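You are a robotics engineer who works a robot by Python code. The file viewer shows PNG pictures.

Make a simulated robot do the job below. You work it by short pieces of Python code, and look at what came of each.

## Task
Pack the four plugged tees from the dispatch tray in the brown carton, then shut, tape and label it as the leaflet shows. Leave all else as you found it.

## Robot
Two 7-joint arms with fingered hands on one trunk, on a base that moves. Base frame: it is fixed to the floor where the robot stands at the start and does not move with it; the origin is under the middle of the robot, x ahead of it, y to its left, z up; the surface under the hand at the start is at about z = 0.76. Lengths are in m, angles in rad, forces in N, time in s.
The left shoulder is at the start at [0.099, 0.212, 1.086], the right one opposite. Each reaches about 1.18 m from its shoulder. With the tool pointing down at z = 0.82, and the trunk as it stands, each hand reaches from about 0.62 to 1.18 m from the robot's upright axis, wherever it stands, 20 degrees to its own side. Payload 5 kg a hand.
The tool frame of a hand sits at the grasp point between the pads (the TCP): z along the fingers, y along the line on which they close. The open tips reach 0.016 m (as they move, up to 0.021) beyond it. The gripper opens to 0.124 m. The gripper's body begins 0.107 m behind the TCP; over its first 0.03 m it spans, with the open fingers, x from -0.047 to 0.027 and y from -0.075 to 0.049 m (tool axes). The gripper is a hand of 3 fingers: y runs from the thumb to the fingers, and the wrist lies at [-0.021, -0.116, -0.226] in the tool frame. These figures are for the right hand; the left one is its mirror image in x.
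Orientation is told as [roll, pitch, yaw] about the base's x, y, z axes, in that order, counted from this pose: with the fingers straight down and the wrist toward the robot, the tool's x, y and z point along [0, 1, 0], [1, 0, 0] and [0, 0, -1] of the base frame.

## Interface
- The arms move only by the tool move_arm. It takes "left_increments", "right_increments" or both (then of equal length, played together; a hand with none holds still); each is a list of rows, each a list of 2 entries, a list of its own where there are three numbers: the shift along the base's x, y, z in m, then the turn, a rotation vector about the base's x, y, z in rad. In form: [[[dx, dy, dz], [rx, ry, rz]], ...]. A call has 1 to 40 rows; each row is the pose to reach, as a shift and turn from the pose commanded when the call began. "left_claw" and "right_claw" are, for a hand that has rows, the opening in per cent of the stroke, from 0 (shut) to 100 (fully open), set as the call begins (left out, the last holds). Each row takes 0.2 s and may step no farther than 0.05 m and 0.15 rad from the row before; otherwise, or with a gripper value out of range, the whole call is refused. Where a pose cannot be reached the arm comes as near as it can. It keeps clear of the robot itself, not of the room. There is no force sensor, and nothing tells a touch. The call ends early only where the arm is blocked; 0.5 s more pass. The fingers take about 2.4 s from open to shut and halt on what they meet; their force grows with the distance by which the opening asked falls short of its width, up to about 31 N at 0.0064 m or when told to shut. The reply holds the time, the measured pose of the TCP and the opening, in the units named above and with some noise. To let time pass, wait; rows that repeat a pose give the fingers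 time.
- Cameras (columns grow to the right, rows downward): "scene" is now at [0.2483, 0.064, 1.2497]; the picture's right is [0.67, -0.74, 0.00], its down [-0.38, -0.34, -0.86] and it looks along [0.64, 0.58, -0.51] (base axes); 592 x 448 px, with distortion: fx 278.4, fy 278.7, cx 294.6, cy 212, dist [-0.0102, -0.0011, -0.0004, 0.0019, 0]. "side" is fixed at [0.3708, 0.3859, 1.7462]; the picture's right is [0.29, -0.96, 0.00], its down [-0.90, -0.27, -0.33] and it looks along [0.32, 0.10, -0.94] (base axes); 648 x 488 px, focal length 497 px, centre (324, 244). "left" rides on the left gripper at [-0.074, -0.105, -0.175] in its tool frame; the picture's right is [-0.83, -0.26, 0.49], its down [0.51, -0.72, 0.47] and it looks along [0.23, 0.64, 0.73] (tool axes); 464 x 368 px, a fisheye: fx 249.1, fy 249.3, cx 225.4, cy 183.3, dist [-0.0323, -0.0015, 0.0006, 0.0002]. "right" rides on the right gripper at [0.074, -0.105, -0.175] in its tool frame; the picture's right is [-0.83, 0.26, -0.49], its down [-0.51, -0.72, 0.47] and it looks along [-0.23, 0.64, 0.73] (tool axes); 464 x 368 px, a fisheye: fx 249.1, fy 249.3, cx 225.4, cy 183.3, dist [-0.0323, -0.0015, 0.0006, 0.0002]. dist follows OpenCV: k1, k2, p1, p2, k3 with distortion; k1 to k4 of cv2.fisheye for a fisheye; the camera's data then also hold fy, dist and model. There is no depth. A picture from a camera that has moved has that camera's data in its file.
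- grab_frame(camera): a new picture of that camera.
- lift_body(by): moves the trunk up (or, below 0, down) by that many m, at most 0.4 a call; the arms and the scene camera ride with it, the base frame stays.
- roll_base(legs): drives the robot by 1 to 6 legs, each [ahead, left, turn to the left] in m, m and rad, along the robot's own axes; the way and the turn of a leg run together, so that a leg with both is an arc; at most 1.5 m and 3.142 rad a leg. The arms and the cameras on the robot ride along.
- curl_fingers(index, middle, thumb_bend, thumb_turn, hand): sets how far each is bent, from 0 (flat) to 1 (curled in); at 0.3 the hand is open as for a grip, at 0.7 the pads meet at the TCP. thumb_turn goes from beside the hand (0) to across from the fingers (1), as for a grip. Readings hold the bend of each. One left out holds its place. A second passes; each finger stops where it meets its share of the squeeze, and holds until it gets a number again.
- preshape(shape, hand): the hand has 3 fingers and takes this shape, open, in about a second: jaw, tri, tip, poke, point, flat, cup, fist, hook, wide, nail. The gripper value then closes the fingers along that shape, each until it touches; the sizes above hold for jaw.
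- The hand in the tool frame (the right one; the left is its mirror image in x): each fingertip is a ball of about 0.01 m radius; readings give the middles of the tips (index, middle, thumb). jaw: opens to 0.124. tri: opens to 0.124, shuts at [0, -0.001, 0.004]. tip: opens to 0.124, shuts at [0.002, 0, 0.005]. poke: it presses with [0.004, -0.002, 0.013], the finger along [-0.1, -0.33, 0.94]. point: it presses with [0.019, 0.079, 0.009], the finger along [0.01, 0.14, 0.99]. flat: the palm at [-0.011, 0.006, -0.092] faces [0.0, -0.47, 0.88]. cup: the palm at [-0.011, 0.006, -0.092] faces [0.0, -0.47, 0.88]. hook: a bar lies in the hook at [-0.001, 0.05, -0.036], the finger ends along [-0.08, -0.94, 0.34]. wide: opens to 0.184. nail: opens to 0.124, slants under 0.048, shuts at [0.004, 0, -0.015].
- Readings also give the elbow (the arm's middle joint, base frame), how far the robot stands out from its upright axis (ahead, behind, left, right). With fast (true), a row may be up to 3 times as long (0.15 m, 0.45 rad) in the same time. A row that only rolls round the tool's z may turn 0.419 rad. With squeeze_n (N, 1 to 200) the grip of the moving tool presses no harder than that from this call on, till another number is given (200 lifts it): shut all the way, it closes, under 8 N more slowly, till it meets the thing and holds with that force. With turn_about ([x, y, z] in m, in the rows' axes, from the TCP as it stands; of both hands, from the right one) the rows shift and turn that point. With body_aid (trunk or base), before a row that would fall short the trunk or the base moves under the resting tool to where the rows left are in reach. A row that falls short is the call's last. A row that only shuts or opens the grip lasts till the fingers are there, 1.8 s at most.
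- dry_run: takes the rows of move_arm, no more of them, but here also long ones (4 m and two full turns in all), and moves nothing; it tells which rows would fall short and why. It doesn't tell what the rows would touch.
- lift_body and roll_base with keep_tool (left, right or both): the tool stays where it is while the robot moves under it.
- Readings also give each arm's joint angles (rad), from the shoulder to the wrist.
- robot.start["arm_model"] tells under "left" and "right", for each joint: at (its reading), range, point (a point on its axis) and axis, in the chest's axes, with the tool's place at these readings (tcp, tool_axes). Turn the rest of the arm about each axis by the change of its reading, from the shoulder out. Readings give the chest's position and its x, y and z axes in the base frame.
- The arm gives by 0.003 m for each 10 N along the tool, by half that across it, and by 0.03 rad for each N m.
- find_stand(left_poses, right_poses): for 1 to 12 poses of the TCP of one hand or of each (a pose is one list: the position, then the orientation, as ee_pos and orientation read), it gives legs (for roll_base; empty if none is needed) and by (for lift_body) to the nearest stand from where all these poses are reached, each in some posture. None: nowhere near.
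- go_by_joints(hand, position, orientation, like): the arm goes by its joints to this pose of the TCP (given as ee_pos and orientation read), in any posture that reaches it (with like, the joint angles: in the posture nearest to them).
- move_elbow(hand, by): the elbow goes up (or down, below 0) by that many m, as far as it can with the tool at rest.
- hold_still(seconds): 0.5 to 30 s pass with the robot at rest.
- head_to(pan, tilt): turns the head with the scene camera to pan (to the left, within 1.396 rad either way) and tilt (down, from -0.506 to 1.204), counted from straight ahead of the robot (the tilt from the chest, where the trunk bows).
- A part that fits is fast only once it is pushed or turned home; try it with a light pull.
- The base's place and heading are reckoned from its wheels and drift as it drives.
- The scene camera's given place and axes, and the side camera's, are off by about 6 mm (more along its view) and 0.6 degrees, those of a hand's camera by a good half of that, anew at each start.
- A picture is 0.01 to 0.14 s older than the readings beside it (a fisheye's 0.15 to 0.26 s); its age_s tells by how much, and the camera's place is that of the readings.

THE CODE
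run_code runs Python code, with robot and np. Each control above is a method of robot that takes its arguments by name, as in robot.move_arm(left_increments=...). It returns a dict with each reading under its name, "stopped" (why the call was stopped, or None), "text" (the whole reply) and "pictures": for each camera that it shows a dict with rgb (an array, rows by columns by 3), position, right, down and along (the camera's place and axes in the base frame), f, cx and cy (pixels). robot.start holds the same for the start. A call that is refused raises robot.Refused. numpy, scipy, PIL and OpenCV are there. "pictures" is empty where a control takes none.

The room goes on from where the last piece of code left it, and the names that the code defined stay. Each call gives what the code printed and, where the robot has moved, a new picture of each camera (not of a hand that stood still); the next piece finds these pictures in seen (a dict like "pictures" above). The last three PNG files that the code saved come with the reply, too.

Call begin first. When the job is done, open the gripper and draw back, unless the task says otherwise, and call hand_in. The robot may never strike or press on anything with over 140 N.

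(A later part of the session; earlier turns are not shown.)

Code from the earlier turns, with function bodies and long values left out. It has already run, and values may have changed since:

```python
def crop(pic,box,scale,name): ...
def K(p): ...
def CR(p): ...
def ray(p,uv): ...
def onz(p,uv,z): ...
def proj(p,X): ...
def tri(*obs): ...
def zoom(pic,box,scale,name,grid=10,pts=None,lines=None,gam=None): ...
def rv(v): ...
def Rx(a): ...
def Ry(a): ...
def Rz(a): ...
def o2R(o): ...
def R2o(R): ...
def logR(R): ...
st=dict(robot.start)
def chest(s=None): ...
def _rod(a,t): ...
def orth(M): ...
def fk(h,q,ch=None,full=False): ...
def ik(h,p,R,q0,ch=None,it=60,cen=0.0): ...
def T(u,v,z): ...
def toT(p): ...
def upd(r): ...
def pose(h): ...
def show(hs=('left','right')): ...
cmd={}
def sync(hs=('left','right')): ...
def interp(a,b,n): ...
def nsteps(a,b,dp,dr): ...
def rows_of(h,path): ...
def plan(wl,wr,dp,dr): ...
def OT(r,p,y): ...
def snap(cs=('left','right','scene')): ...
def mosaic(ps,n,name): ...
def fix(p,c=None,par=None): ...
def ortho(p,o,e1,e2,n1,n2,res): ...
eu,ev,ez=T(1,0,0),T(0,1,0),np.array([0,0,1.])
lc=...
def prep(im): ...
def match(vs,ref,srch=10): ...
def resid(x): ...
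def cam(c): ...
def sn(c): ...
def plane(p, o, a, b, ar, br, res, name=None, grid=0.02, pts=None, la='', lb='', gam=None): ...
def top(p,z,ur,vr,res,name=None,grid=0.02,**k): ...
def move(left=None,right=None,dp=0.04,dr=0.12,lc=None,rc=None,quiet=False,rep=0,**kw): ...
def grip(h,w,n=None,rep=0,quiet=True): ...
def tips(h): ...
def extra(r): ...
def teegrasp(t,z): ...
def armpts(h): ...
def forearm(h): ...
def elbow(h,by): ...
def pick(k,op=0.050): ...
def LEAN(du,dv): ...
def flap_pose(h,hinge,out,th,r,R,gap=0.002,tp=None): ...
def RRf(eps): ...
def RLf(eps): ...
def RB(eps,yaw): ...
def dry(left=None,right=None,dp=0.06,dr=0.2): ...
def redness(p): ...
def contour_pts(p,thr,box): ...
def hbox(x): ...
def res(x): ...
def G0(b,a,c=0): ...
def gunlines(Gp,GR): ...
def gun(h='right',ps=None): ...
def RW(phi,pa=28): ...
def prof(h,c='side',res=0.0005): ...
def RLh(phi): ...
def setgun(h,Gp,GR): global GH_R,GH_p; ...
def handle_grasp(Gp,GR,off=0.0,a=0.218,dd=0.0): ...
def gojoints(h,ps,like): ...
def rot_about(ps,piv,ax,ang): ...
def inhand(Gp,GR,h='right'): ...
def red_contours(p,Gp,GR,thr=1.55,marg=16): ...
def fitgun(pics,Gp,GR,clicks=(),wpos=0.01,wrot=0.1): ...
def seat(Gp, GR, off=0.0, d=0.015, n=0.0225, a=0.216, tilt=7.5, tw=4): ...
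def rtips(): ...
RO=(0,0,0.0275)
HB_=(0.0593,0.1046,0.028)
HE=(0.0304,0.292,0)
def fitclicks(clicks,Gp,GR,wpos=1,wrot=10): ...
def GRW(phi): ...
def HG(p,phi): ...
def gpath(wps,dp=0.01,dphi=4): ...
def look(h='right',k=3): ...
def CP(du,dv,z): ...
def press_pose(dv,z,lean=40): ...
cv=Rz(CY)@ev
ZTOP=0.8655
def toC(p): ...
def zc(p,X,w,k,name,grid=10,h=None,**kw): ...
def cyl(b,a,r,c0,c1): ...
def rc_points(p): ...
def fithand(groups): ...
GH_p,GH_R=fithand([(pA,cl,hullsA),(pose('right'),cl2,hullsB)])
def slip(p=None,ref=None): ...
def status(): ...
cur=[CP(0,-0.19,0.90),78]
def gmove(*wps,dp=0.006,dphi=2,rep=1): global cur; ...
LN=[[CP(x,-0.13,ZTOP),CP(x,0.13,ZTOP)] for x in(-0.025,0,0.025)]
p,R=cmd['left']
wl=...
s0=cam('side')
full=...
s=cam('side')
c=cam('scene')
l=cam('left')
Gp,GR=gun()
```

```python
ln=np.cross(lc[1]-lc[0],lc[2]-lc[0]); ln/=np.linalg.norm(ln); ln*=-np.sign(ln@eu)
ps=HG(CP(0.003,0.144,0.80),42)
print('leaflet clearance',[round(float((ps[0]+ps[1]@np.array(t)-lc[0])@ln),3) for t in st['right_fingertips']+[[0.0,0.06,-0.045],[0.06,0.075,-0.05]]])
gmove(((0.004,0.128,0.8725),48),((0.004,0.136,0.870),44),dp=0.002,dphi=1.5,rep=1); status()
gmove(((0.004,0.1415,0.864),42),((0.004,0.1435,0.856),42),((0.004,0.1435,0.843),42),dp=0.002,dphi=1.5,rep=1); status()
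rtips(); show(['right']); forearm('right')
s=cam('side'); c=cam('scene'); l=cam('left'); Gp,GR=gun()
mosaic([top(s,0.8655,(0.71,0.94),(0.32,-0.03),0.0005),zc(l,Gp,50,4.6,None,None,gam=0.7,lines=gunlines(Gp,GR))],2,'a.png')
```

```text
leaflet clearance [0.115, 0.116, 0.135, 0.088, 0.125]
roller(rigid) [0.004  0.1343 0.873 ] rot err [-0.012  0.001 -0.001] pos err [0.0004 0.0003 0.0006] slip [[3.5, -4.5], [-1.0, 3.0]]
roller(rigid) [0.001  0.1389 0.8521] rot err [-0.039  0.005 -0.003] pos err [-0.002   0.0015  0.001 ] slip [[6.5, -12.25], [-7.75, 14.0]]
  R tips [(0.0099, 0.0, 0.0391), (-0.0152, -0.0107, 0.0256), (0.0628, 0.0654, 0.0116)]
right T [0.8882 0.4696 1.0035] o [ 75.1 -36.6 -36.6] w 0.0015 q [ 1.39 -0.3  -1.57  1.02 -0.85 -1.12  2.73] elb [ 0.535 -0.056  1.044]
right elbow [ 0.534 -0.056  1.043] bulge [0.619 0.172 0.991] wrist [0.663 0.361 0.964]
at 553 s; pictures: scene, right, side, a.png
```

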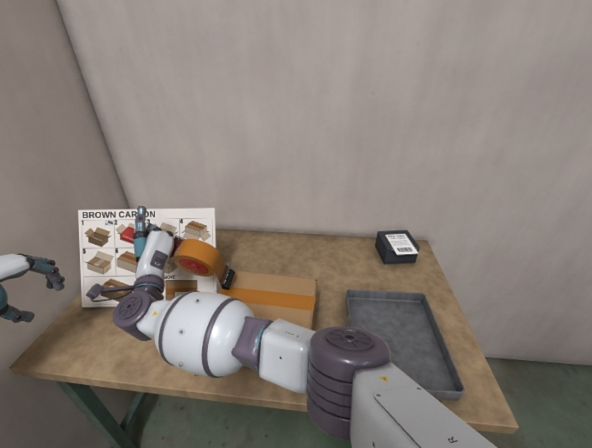

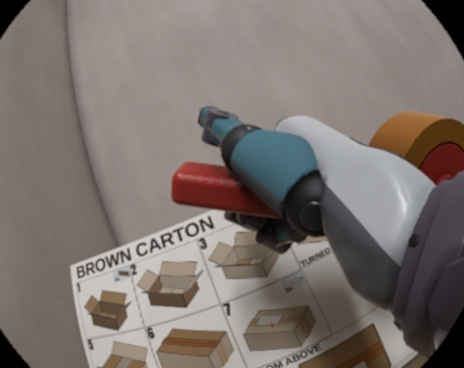

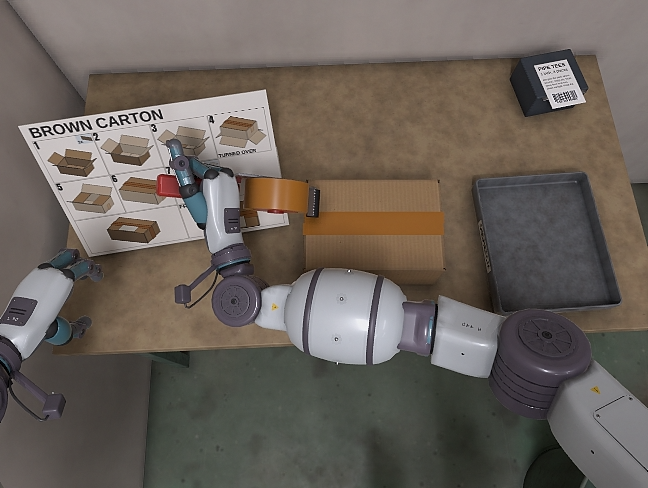

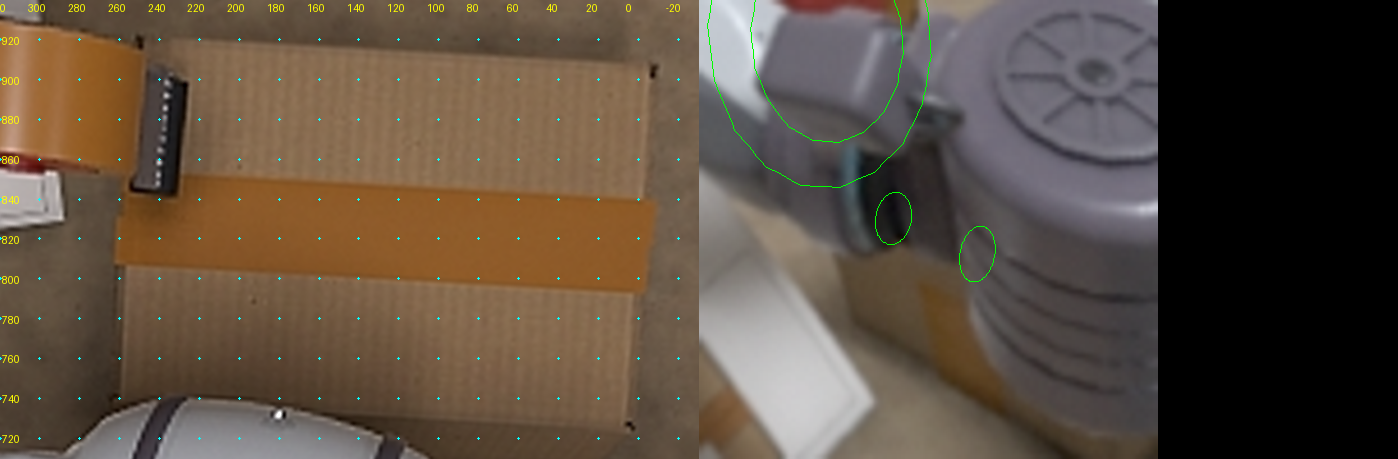

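```python
rr=cam('right')
zoom(s,(150,150,340,250),7,'a.png',10)
zoom(c,(105,205,255,315),8,'b.png',10)
zoom(rr,(160,100,464,270),4,'c.png',20)
```

```text
at 553 s; pictures: a.png, b.png, c.png
```

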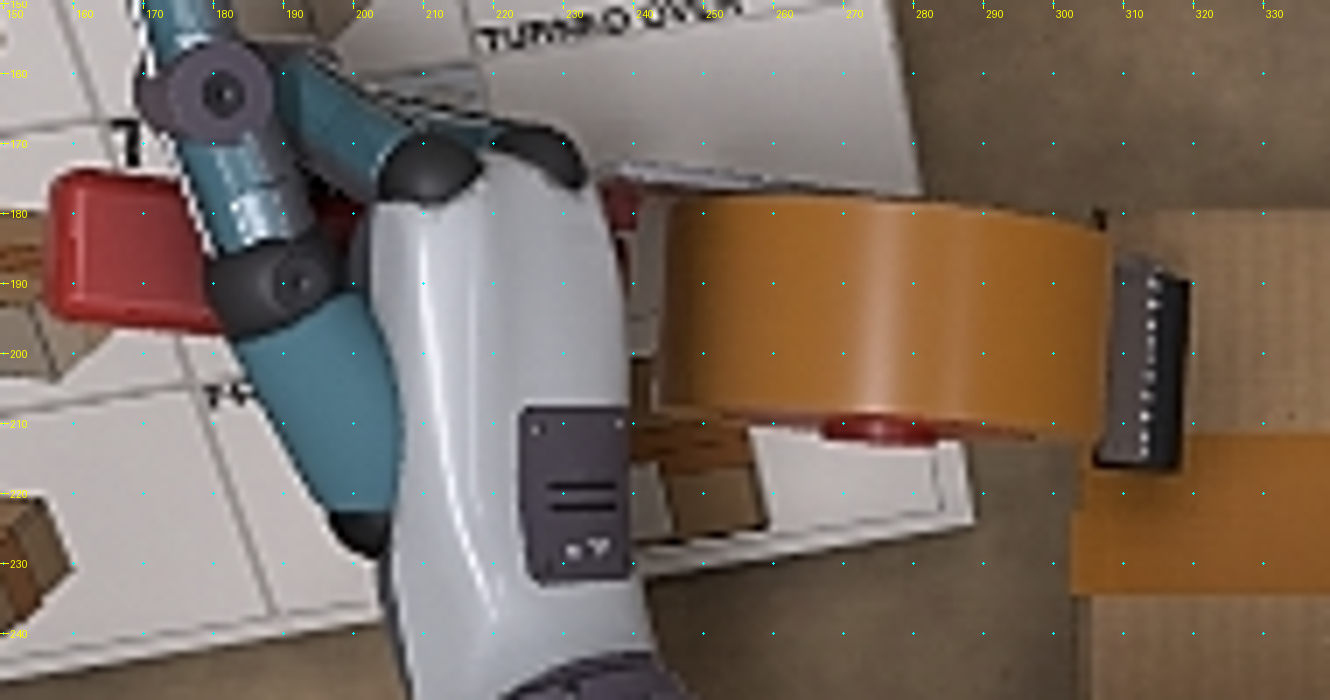

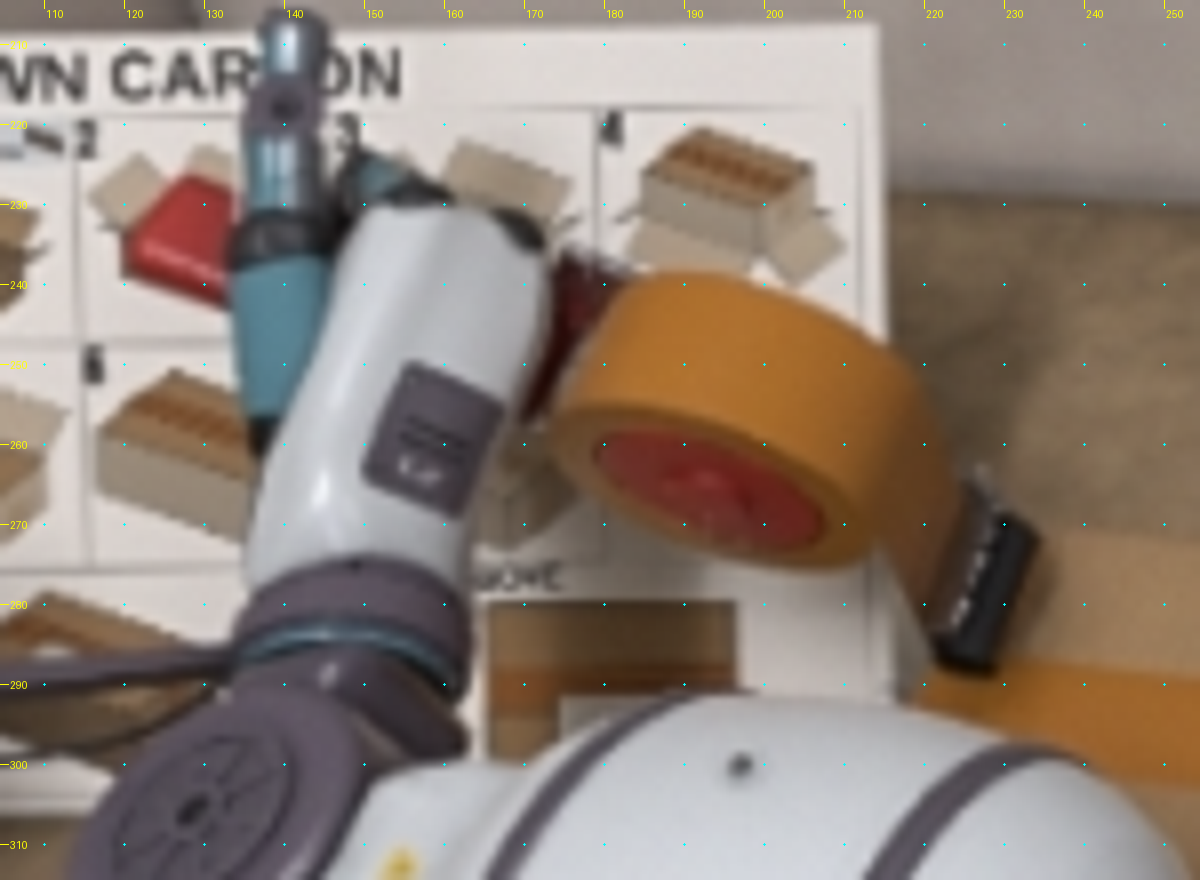

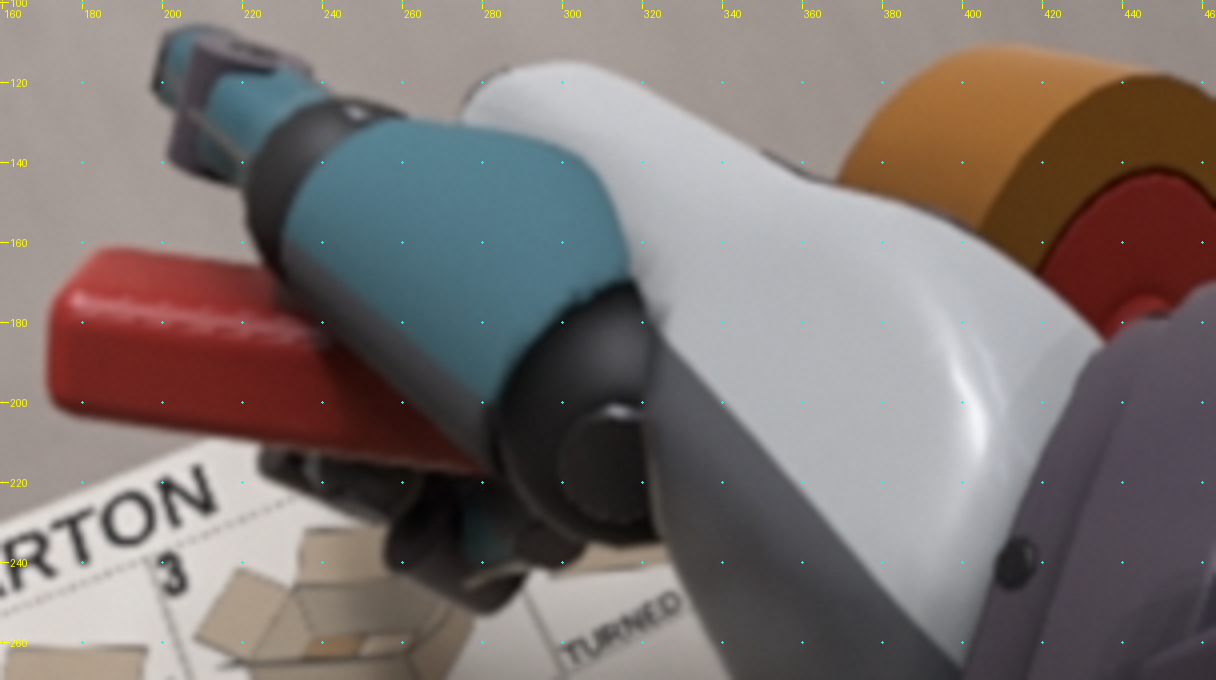

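```python
cl=[(c,HB_,(193,266.5)),(c,HE,(123.8,233.5)),(s,HE,(157.8,184.5)),(s,HB_,(275.5,211)),(s,RO,(312.2,215.3)),(c,RO,(225.3,287))]
Gq,GRq=fitclicks(cl,*gun()); print(toC(Gq),toT(GRq[:,1]),toT(GRq[:,2])); inhand(Gq,GRq)
gmove(((0.0,0.139,0.856),42),dp=0.003); status()
gmove(((-0.005,0.134,0.866),43),dp=0.003); status()
gmove(((-0.01,0.130,0.873),44),dp=0.003,rep=2); status(); rtips()
s=cam('side'); c=cam('scene'); rr=cam('right')
zoom(s,(150,150,340,250),7,'a.png',10)
zoom(c,(105,200,255,310),8,'b.png',10)
zoom(rr,(160,100,464,270),3,'c.png',20)
```

```text
click resid [0.1 0.5 0.3 0.4 0.1 0.1]
[0.038  0.115  0.8827] [-0.0823  0.8657  0.4938] [-0.9376  0.1006 -0.3327]
a 0.18 x -0.0410 d 0.0032 n -0.0006
a 0.218 x -0.0073 d 0.0051 n 0.0170
a 0.26 x 0.0298 d 0.0071 n 0.0365
twist deg 3.4
roller(rigid) [0.0001 0.1398 0.8569] rot err [-0.002 -0.003  0.001] pos err [-0.0006  0.0012  0.0006] slip [[6.75, -8.25], [-7.75, 12.25]]
roller(rigid) [-0.0017  0.1352  0.8637] rot err [ 0.004 -0.008  0.001] pos err [ 0.002   0.0004 -0.0011] slip [[8.0, -1.25], [-6.25, 8.25]]
roller(rigid) [-0.0082  0.1301  0.8721] rot err [-0.003 -0.005 -0.   ] pos err [ 0.001   0.0004 -0.0011] slip [[6.0, 2.75], [-5.0, 7.0]]
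  R tips [(0.0097, -0.0018, 0.0369), (-0.0145, -0.0115, 0.0256), (0.0621, 0.0655, 0.0105)]
at 557 s; pictures: scene, right, side, a.png, b.png, c.png
```

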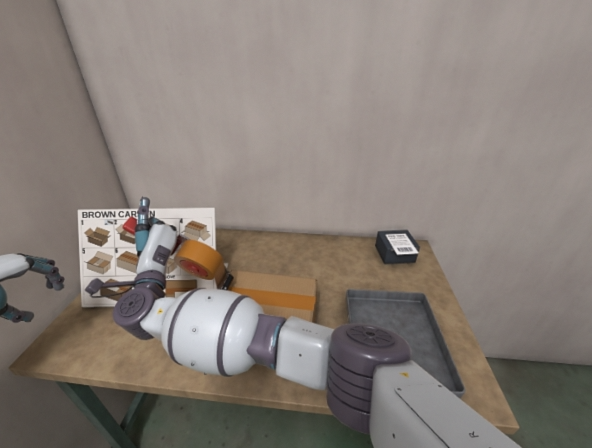

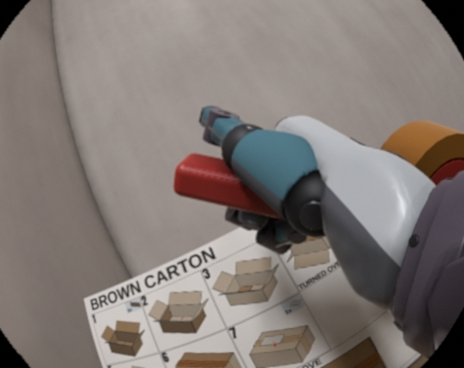

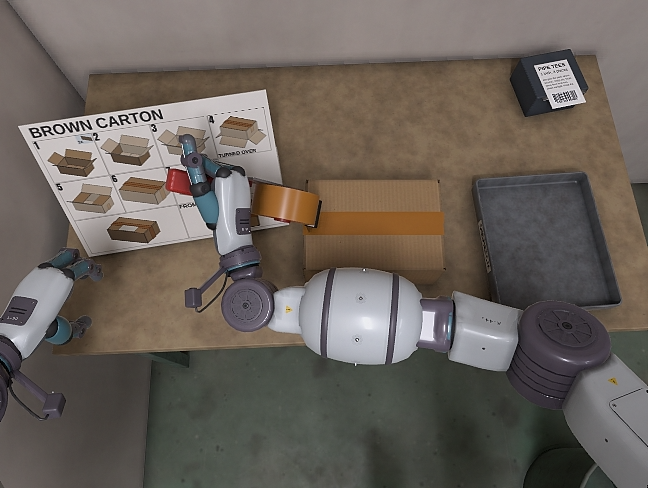

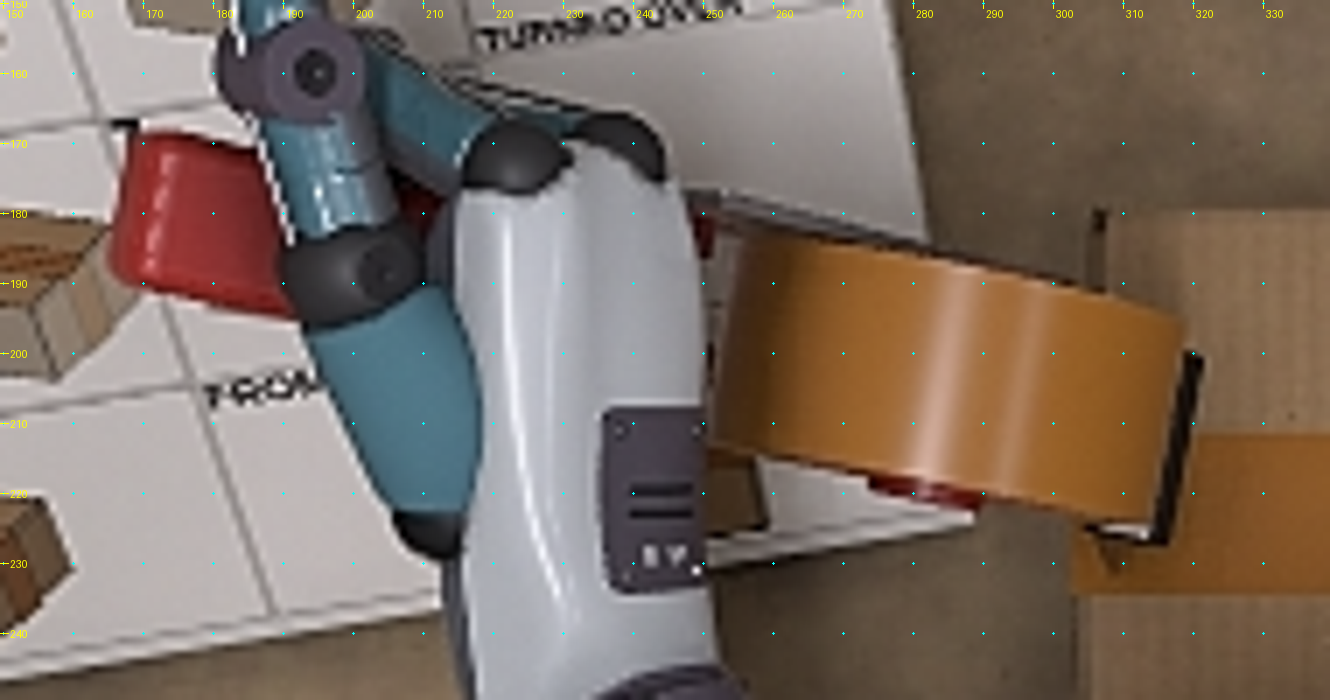

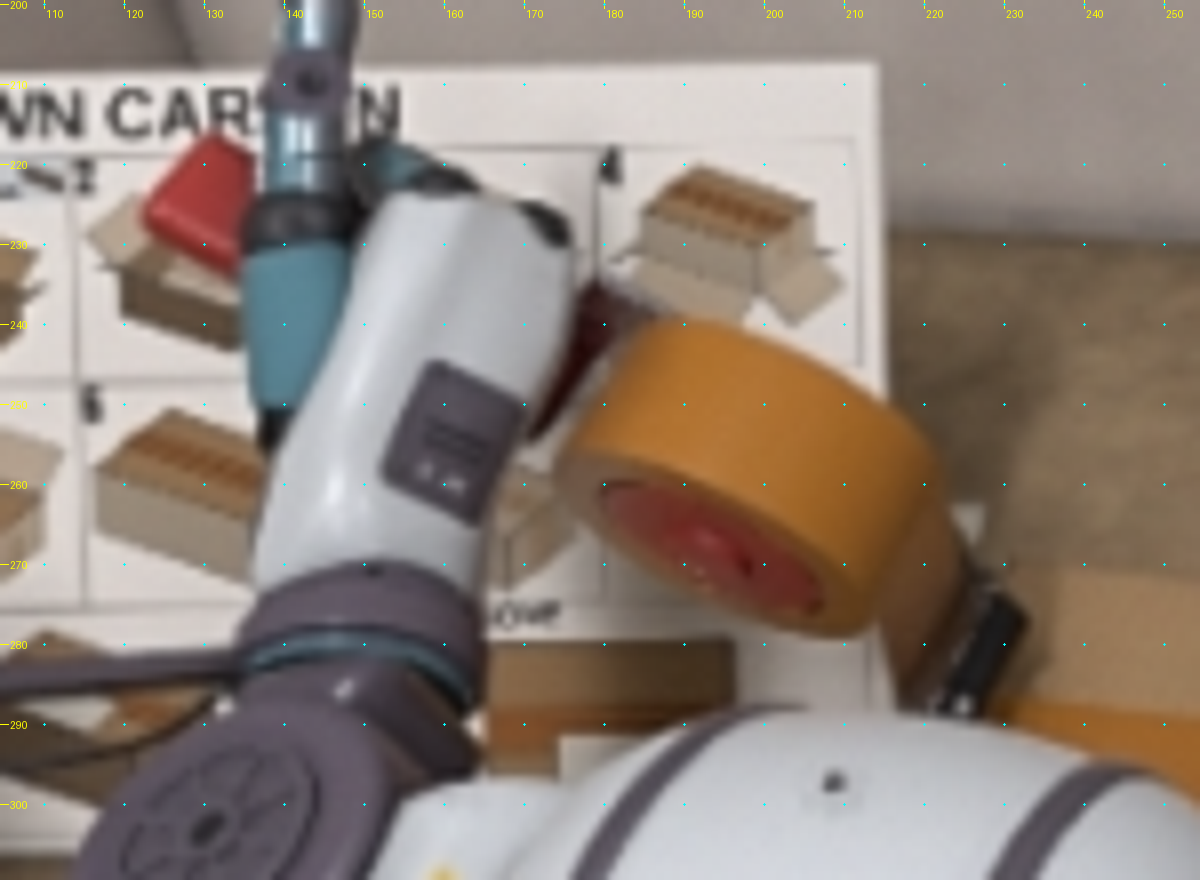

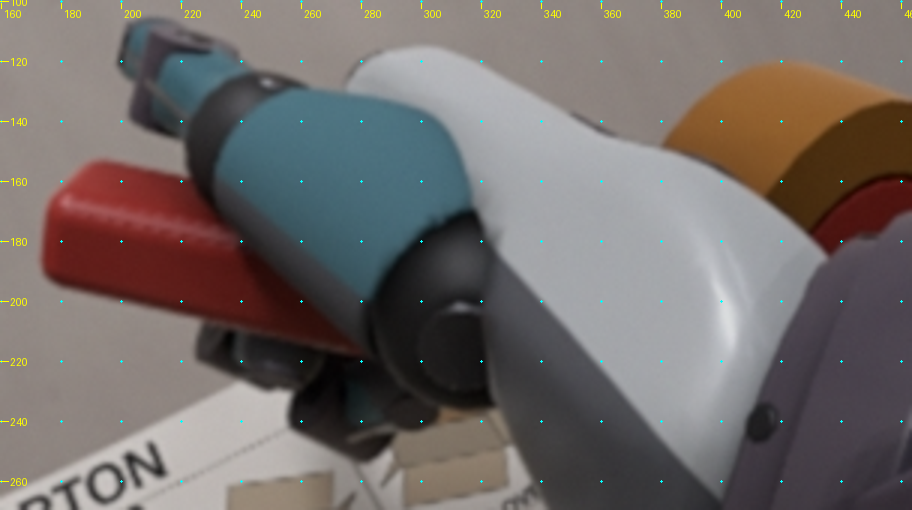

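```python
import inspect
print(RO,HB_,HE)
print(cur, GH_p, GH_R)
show()
```

```text
(0, 0, 0.0275) (0.0593, 0.1046, 0.028) (0.0304, 0.292, 0)
[array([0.6853, 0.5202, 0.873 ]), 44] [-0.2126 -0.0285 -0.147 ] [[ 0.2557  0.9039  0.343 ]
 [ 0.7408  0.0447 -0.6702]
 [-0.6211  0.4255 -0.6582]]
left T [0.679  0.6091 0.9704] o [ -0.3 -14.8  -9.7] w 0.0556 q [-0.22  1.1   0.69  1.9   1.38 -0.82 -0.21] elb [0.074 0.637 1.111]
right T [0.8761 0.4502 1.0383] o [ 79.5 -34.7 -39.1] w 0.0007 q [ 1.4  -0.23 -1.54  1.17 -0.85 -1.17  2.72] elb [ 0.545 -0.086  1.038]
at 557 s; pictures: none, as the robot has not moved
```

```python
s=cam('side'); c=cam('scene'); rr=cam('right'); ll=cam('left')
Gp,GR=fitclicks([(s,HE,(167,179.5)),(s,HB_,(281.5,220.5)),(s,RO,(310.5,225.5)),(c,HE,(126.8,222.5)),(c,HB_,(193,268.5))],Gq,GRq)
print(toC(Gp),toT(GR[:,1]),toT(GR[:,2])); inhand(Gp,GR)
zoom(s,(150,150,400,290),4.5,'a.png',20,lines=gunlines(Gp,GR))
zoom(c,(100,190,300,340),5,'b.png',20,lines=gunlines(Gp,GR))
zoom(ll,(0,0,464,368),2.2,'c.png',50,lines=gunlines(Gp,GR))
```

```text
click resid [0.8 0.7 0.3 0.9 0.6]
[0.0147 0.1138 0.8876] [-0.0369  0.7785  0.6265] [-0.9128  0.229  -0.3383]
a 0.18 x -0.0408 d -0.0027 n -0.0010
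a 0.218 x -0.0065 d 0.0025 n 0.0145
a 0.26 x 0.0314 d 0.0082 n 0.0316
twist deg -2.4
at 557 s; pictures: a.png, b.png, c.png
```

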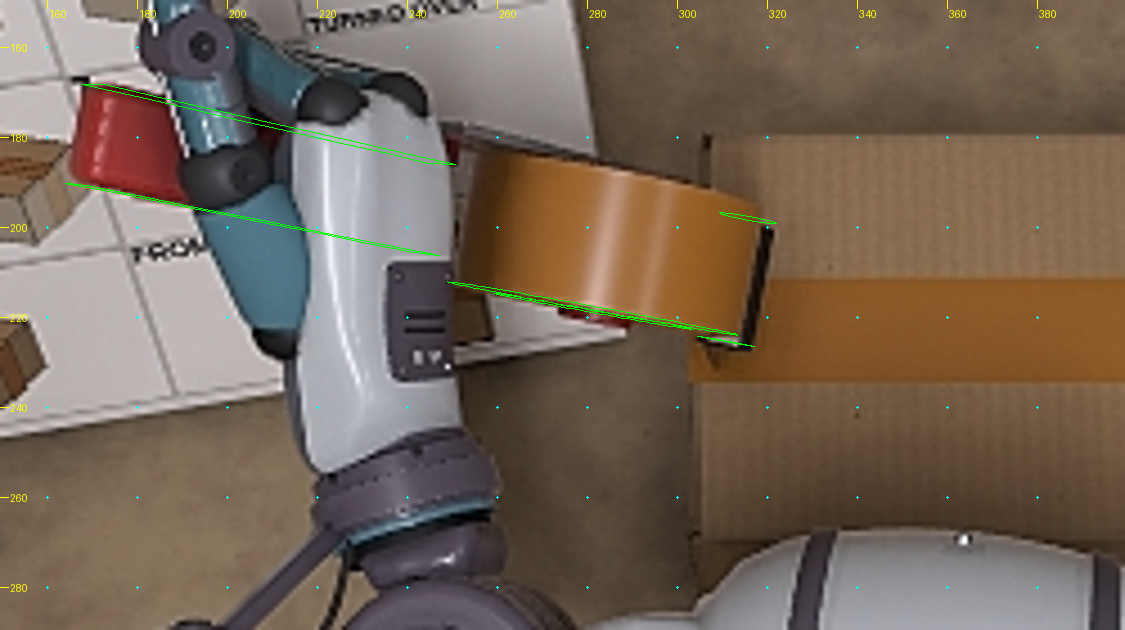

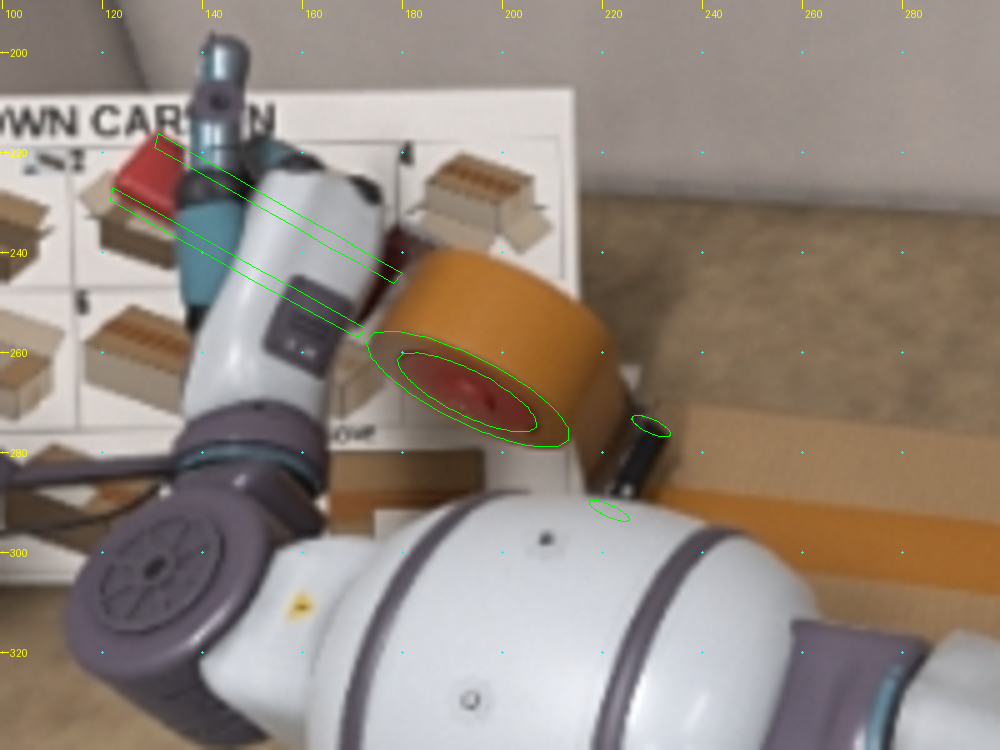

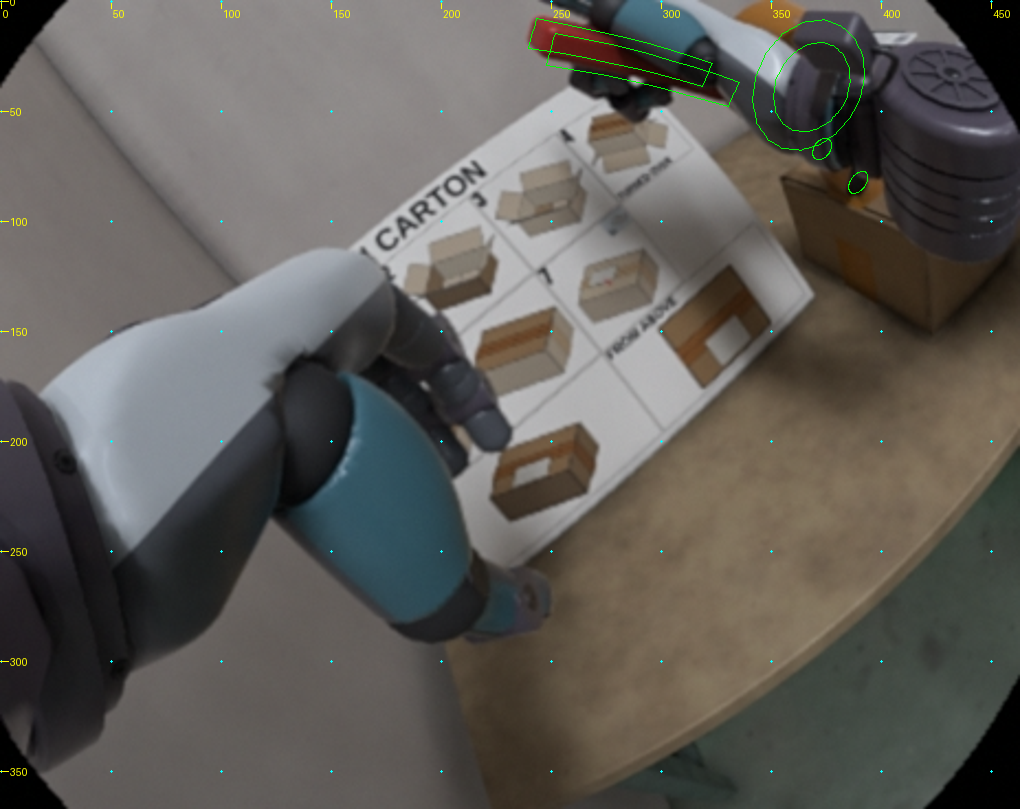

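```python
zoom(ll,(340,50,450,160),9,'a.png',10,gam=0.7)
zoom(rr,(0,0,464,368),2.2,'b.png',50,gam=0.8)
zoom(s,(0,0,648,488),1.7,'c.png',50)
```

```text
at 557 s; pictures: a.png, b.png, c.png
```

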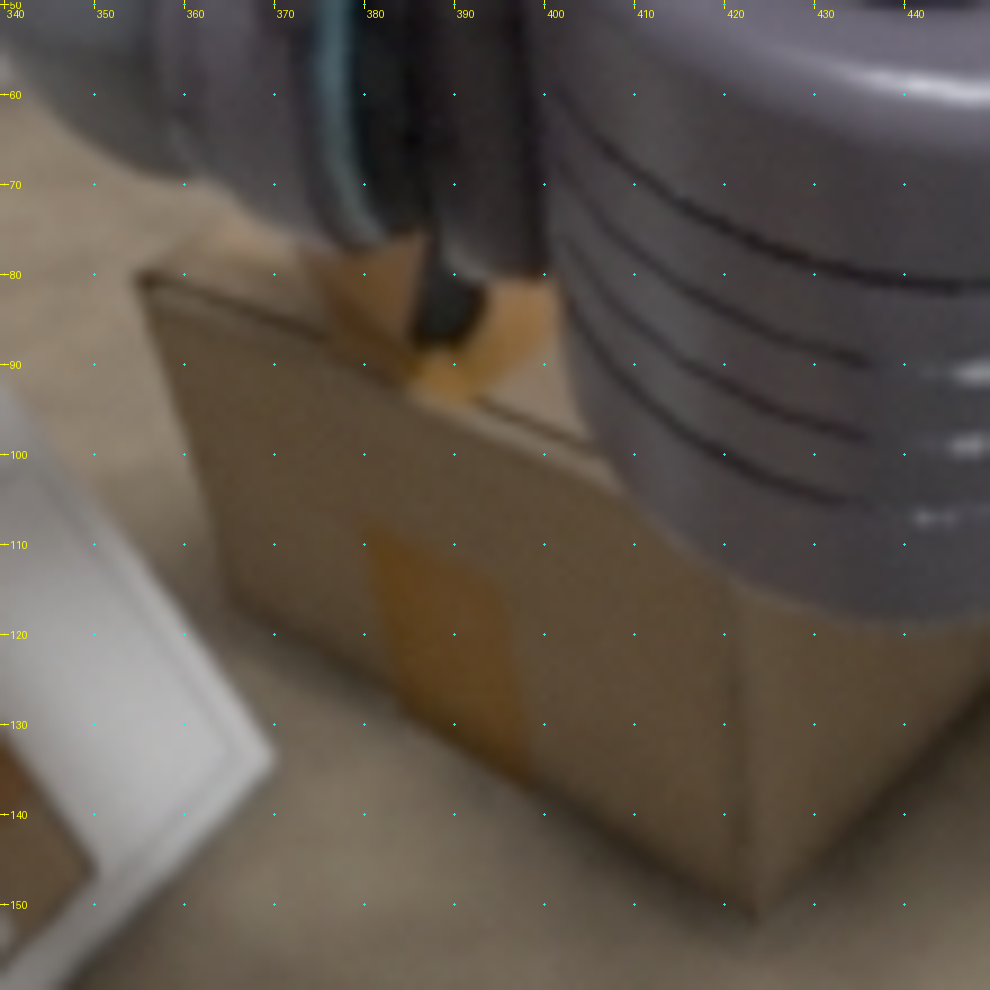

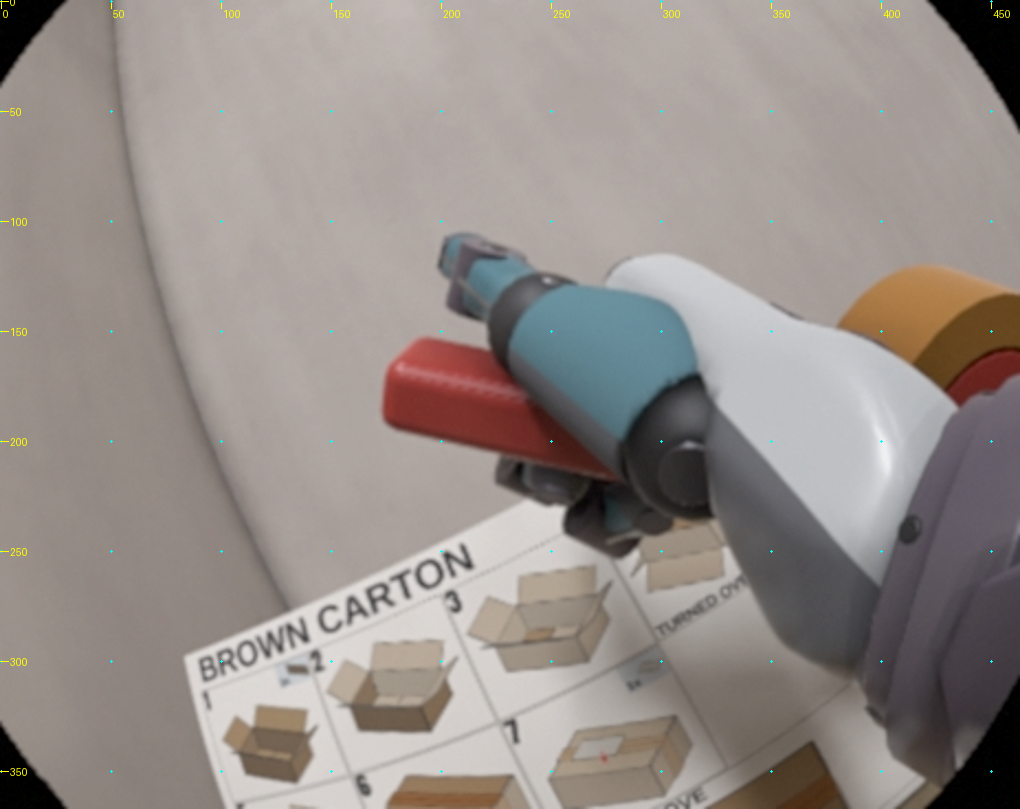

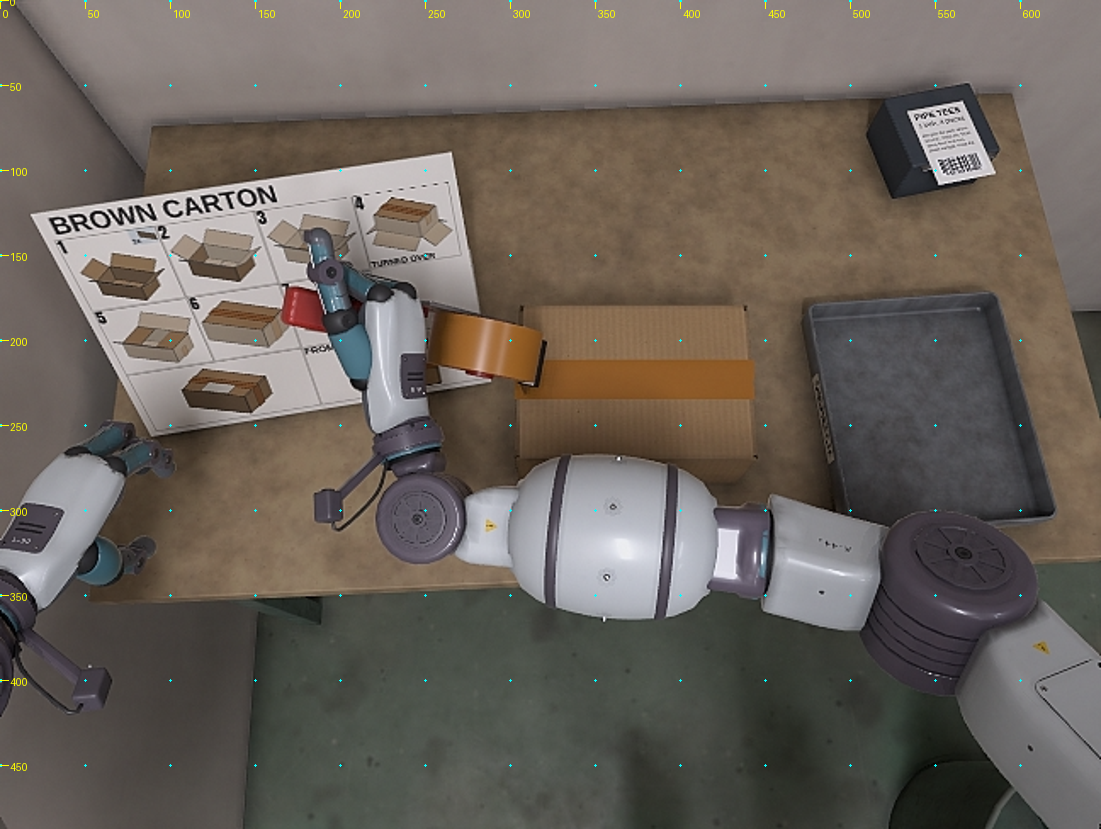

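```python
print(toT(GRW(44)[:,2]))
setgun('right',Gp,GR)
sync(['right'])
def gto(p,R,n=10,h='right'):
    p0,R0=gun(h,cmd[h]); w=logR(R@R0.T); out=[]
    for k in range(1,n+1):
        Rk=rv(w*k/n)@R0; pk=p0+(p-p0)*k/n; Rh=Rk@GH_R.T; out.append((pk-Rh@GH_p,Rh))
    return out
for phi in(35,40,45):
    w=gto(CP(0,0.118,0.881),GRW(phi))
    print(phi,toT(w[-1][0]),np.degrees(np.linalg.norm(logR(w[-1][1]@cmd['right'][1].T))),dry(right=w))
print([j['range'] for j in robot.start['arm_model']['right']['joints']] if 'joints' in robot.start['arm_model']['right'] else robot.start['arm_model']['right'].keys())
forearm('right'); rtips()
```

```text
[-0.9983  0.0576  0.    ]
roller [0.8448 0.2398 0.8876] a [-0.0369  0.7785  0.6265] c [-0.9128  0.229  -0.3383]
['every row is in reach']
35 [0.8748 0.4703 1.004 ] 22.931393102727828 True
['every row is in reach']
40 [0.8741 0.4587 1.0234] 22.41838218962535 True
['every row is in reach']
45 [0.8733 0.4455 1.0417] 22.99302813242853 True
dict_keys(['at', 'range', 'point', 'axis', 'slides', 'tcp', 'tool_axes'])
right elbow [ 0.545 -0.085  1.04 ] bulge [0.616 0.151 1.004] wrist [0.649 0.343 0.991]
  R tips [(0.0097, -0.0018, 0.0369), (-0.0145, -0.0115, 0.0256), (0.0621, 0.0655, 0.0105)]
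at 557 s; pictures: scene, side
```

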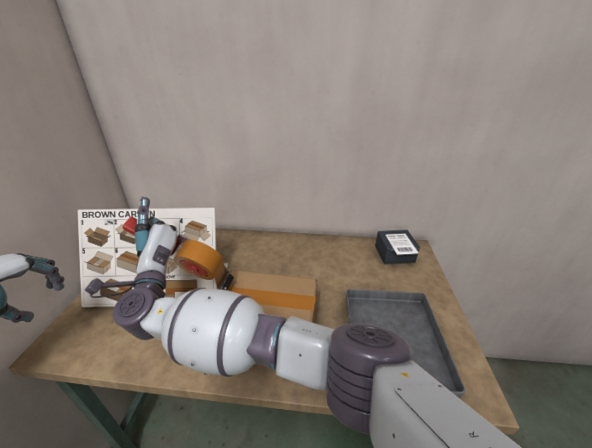

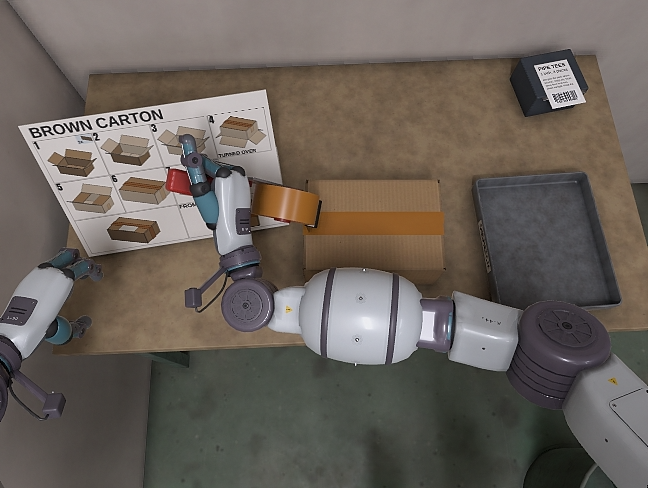

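```python
rref=cam('right')
w=gto(CP(0,0.116,0.884),GRW(41),12)
move(right=w,rep=1)
cur=[CP(0,0.116,0.884),41]
status(); rtips(); forearm('right')
s=cam('side'); c=cam('scene'); rr=cam('right'); ll=cam('left')
Gp,GR=gun()
zoom(s,(150,150,400,290),4.5,'a.png',20,lines=gunlines(Gp,GR))
zoom(c,(100,190,300,340),5,'b.png',20,lines=gunlines(Gp,GR))
zoom(ll,(220,0,464,170),4.5,'c.png',20,lines=gunlines(Gp,GR),gam=0.7)
```

```text
right T [0.8726 0.4534 1.0297] o [ 69.9 -16.6 -24. ] w 0.0009 q [ 1.44 -0.14 -1.45  1.32 -0.42 -0.98  2.58] elb [ 0.565 -0.127  1.051]
   err {'right': ([-0.0013, -0.0008, -0.0004], [-0.004, 0.005, 0.004])}
roller(rigid) [-0.001   0.1144  0.8846] rot err [-0.004  0.005  0.004] pos err [-0.0013 -0.0008 -0.0004] slip [[-0.25, 0.5], [-0.25, 0.75]]
  R tips [(0.0104, -0.0008, 0.0359), (-0.0145, -0.0115, 0.0256), (0.0621, 0.0655, 0.0105)]
right elbow [ 0.564 -0.125  1.051] bulge [0.634 0.114 1.043] wrist [0.666 0.306 1.052]
at 561 s; pictures: scene, right, side, a.png, b.png, c.png
```

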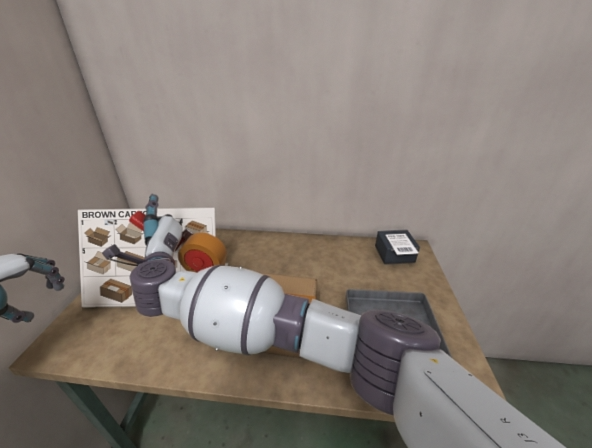

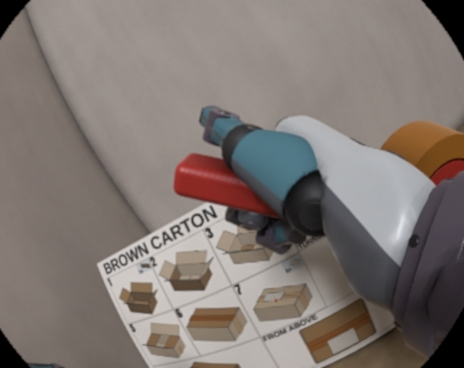

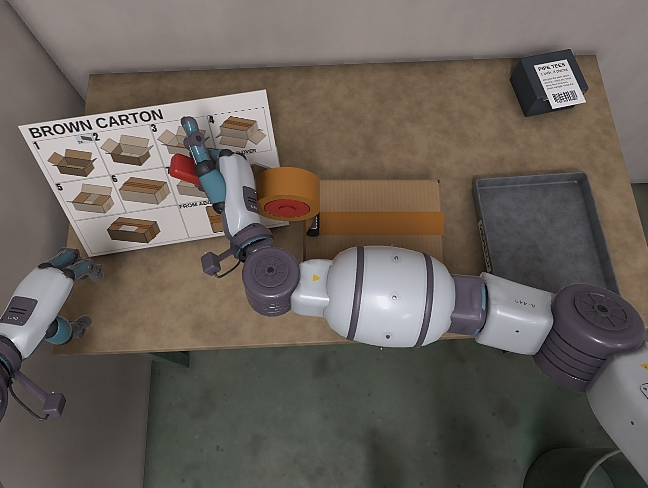

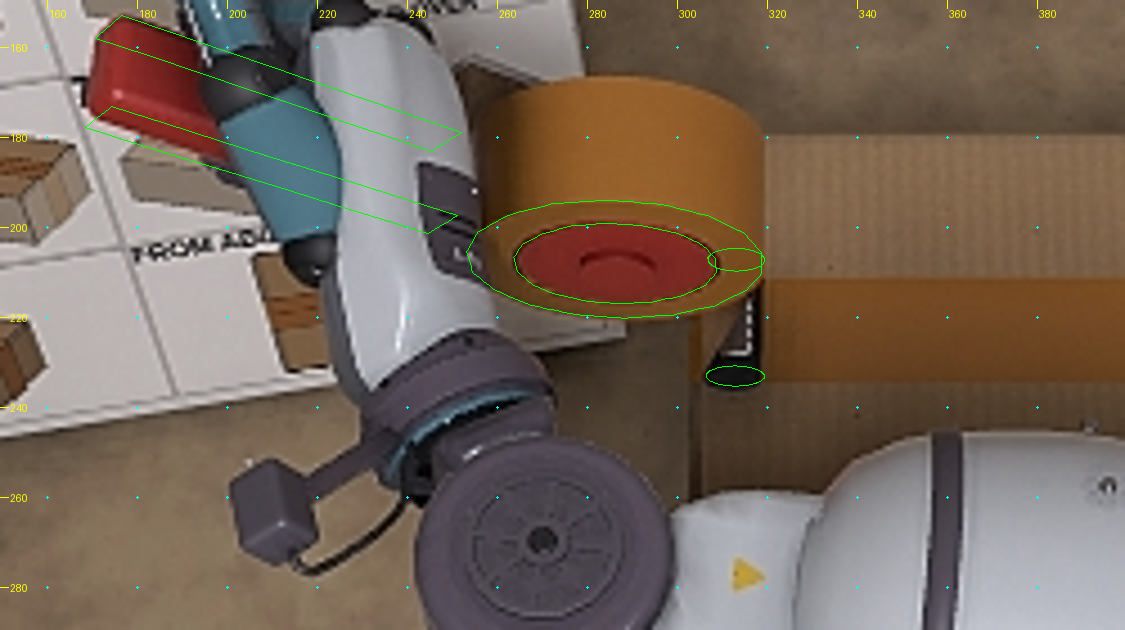

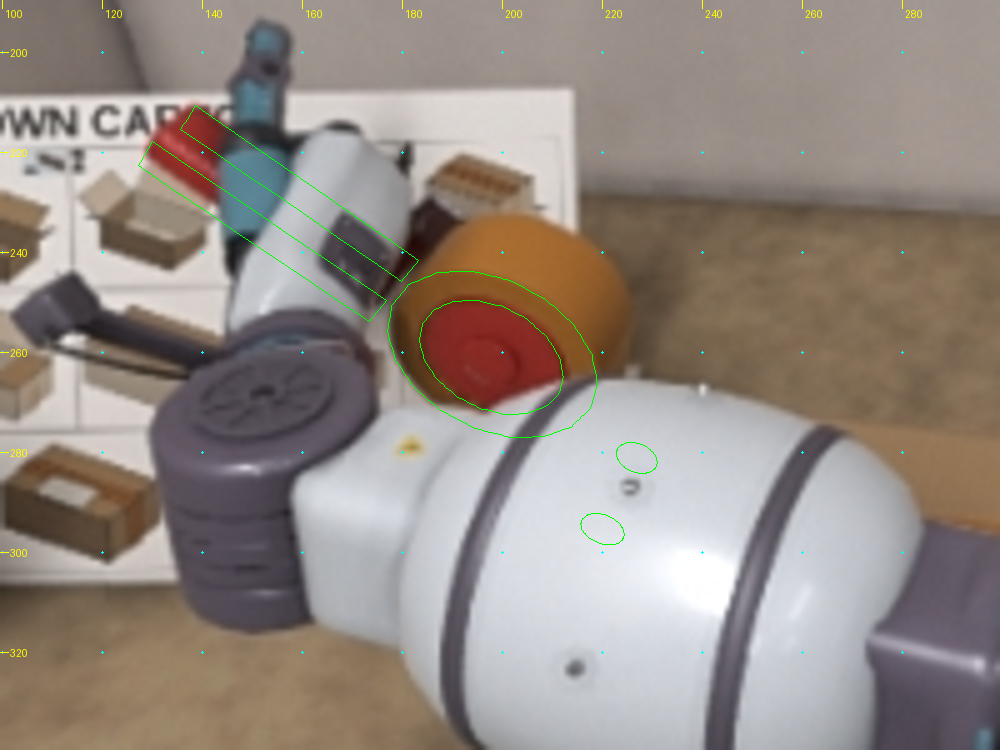

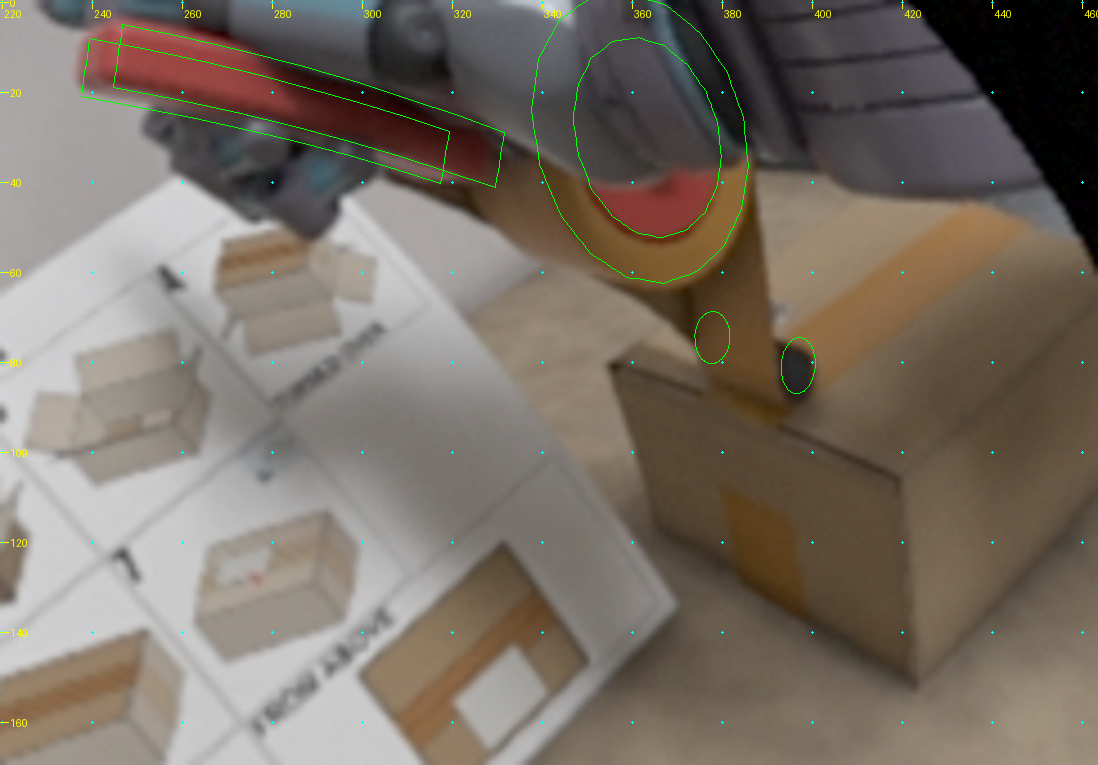

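```python
def boxlines():
    L=[]
    for dv in(-0.1315,0.1325):
        L.append([CP(-.092,dv,0.76),CP(.092,dv,0.76),CP(.092,dv,ZTOP),CP(-.092,dv,ZTOP),CP(-.092,dv,0.76)])
    for du in(-.092,.092):
        L.append([CP(du,-0.1315,ZTOP),CP(du,0.1325,ZTOP)])
    L.append([CP(-.092,-0.1315,0.76),CP(-.092,0.1325,0.76)])
    return L
zoom(ll,(340,50,450,160),9,'a.png',10,gam=0.7,lines=boxlines()+gunlines(Gp,GR)[:2])
zoom(s,(280,165,360,285),9,'b.png',10,gam=0.7,lines=boxlines()+gunlines(Gp,GR)[:2])
```

```text
at 561 s; pictures: a.png, b.png
```

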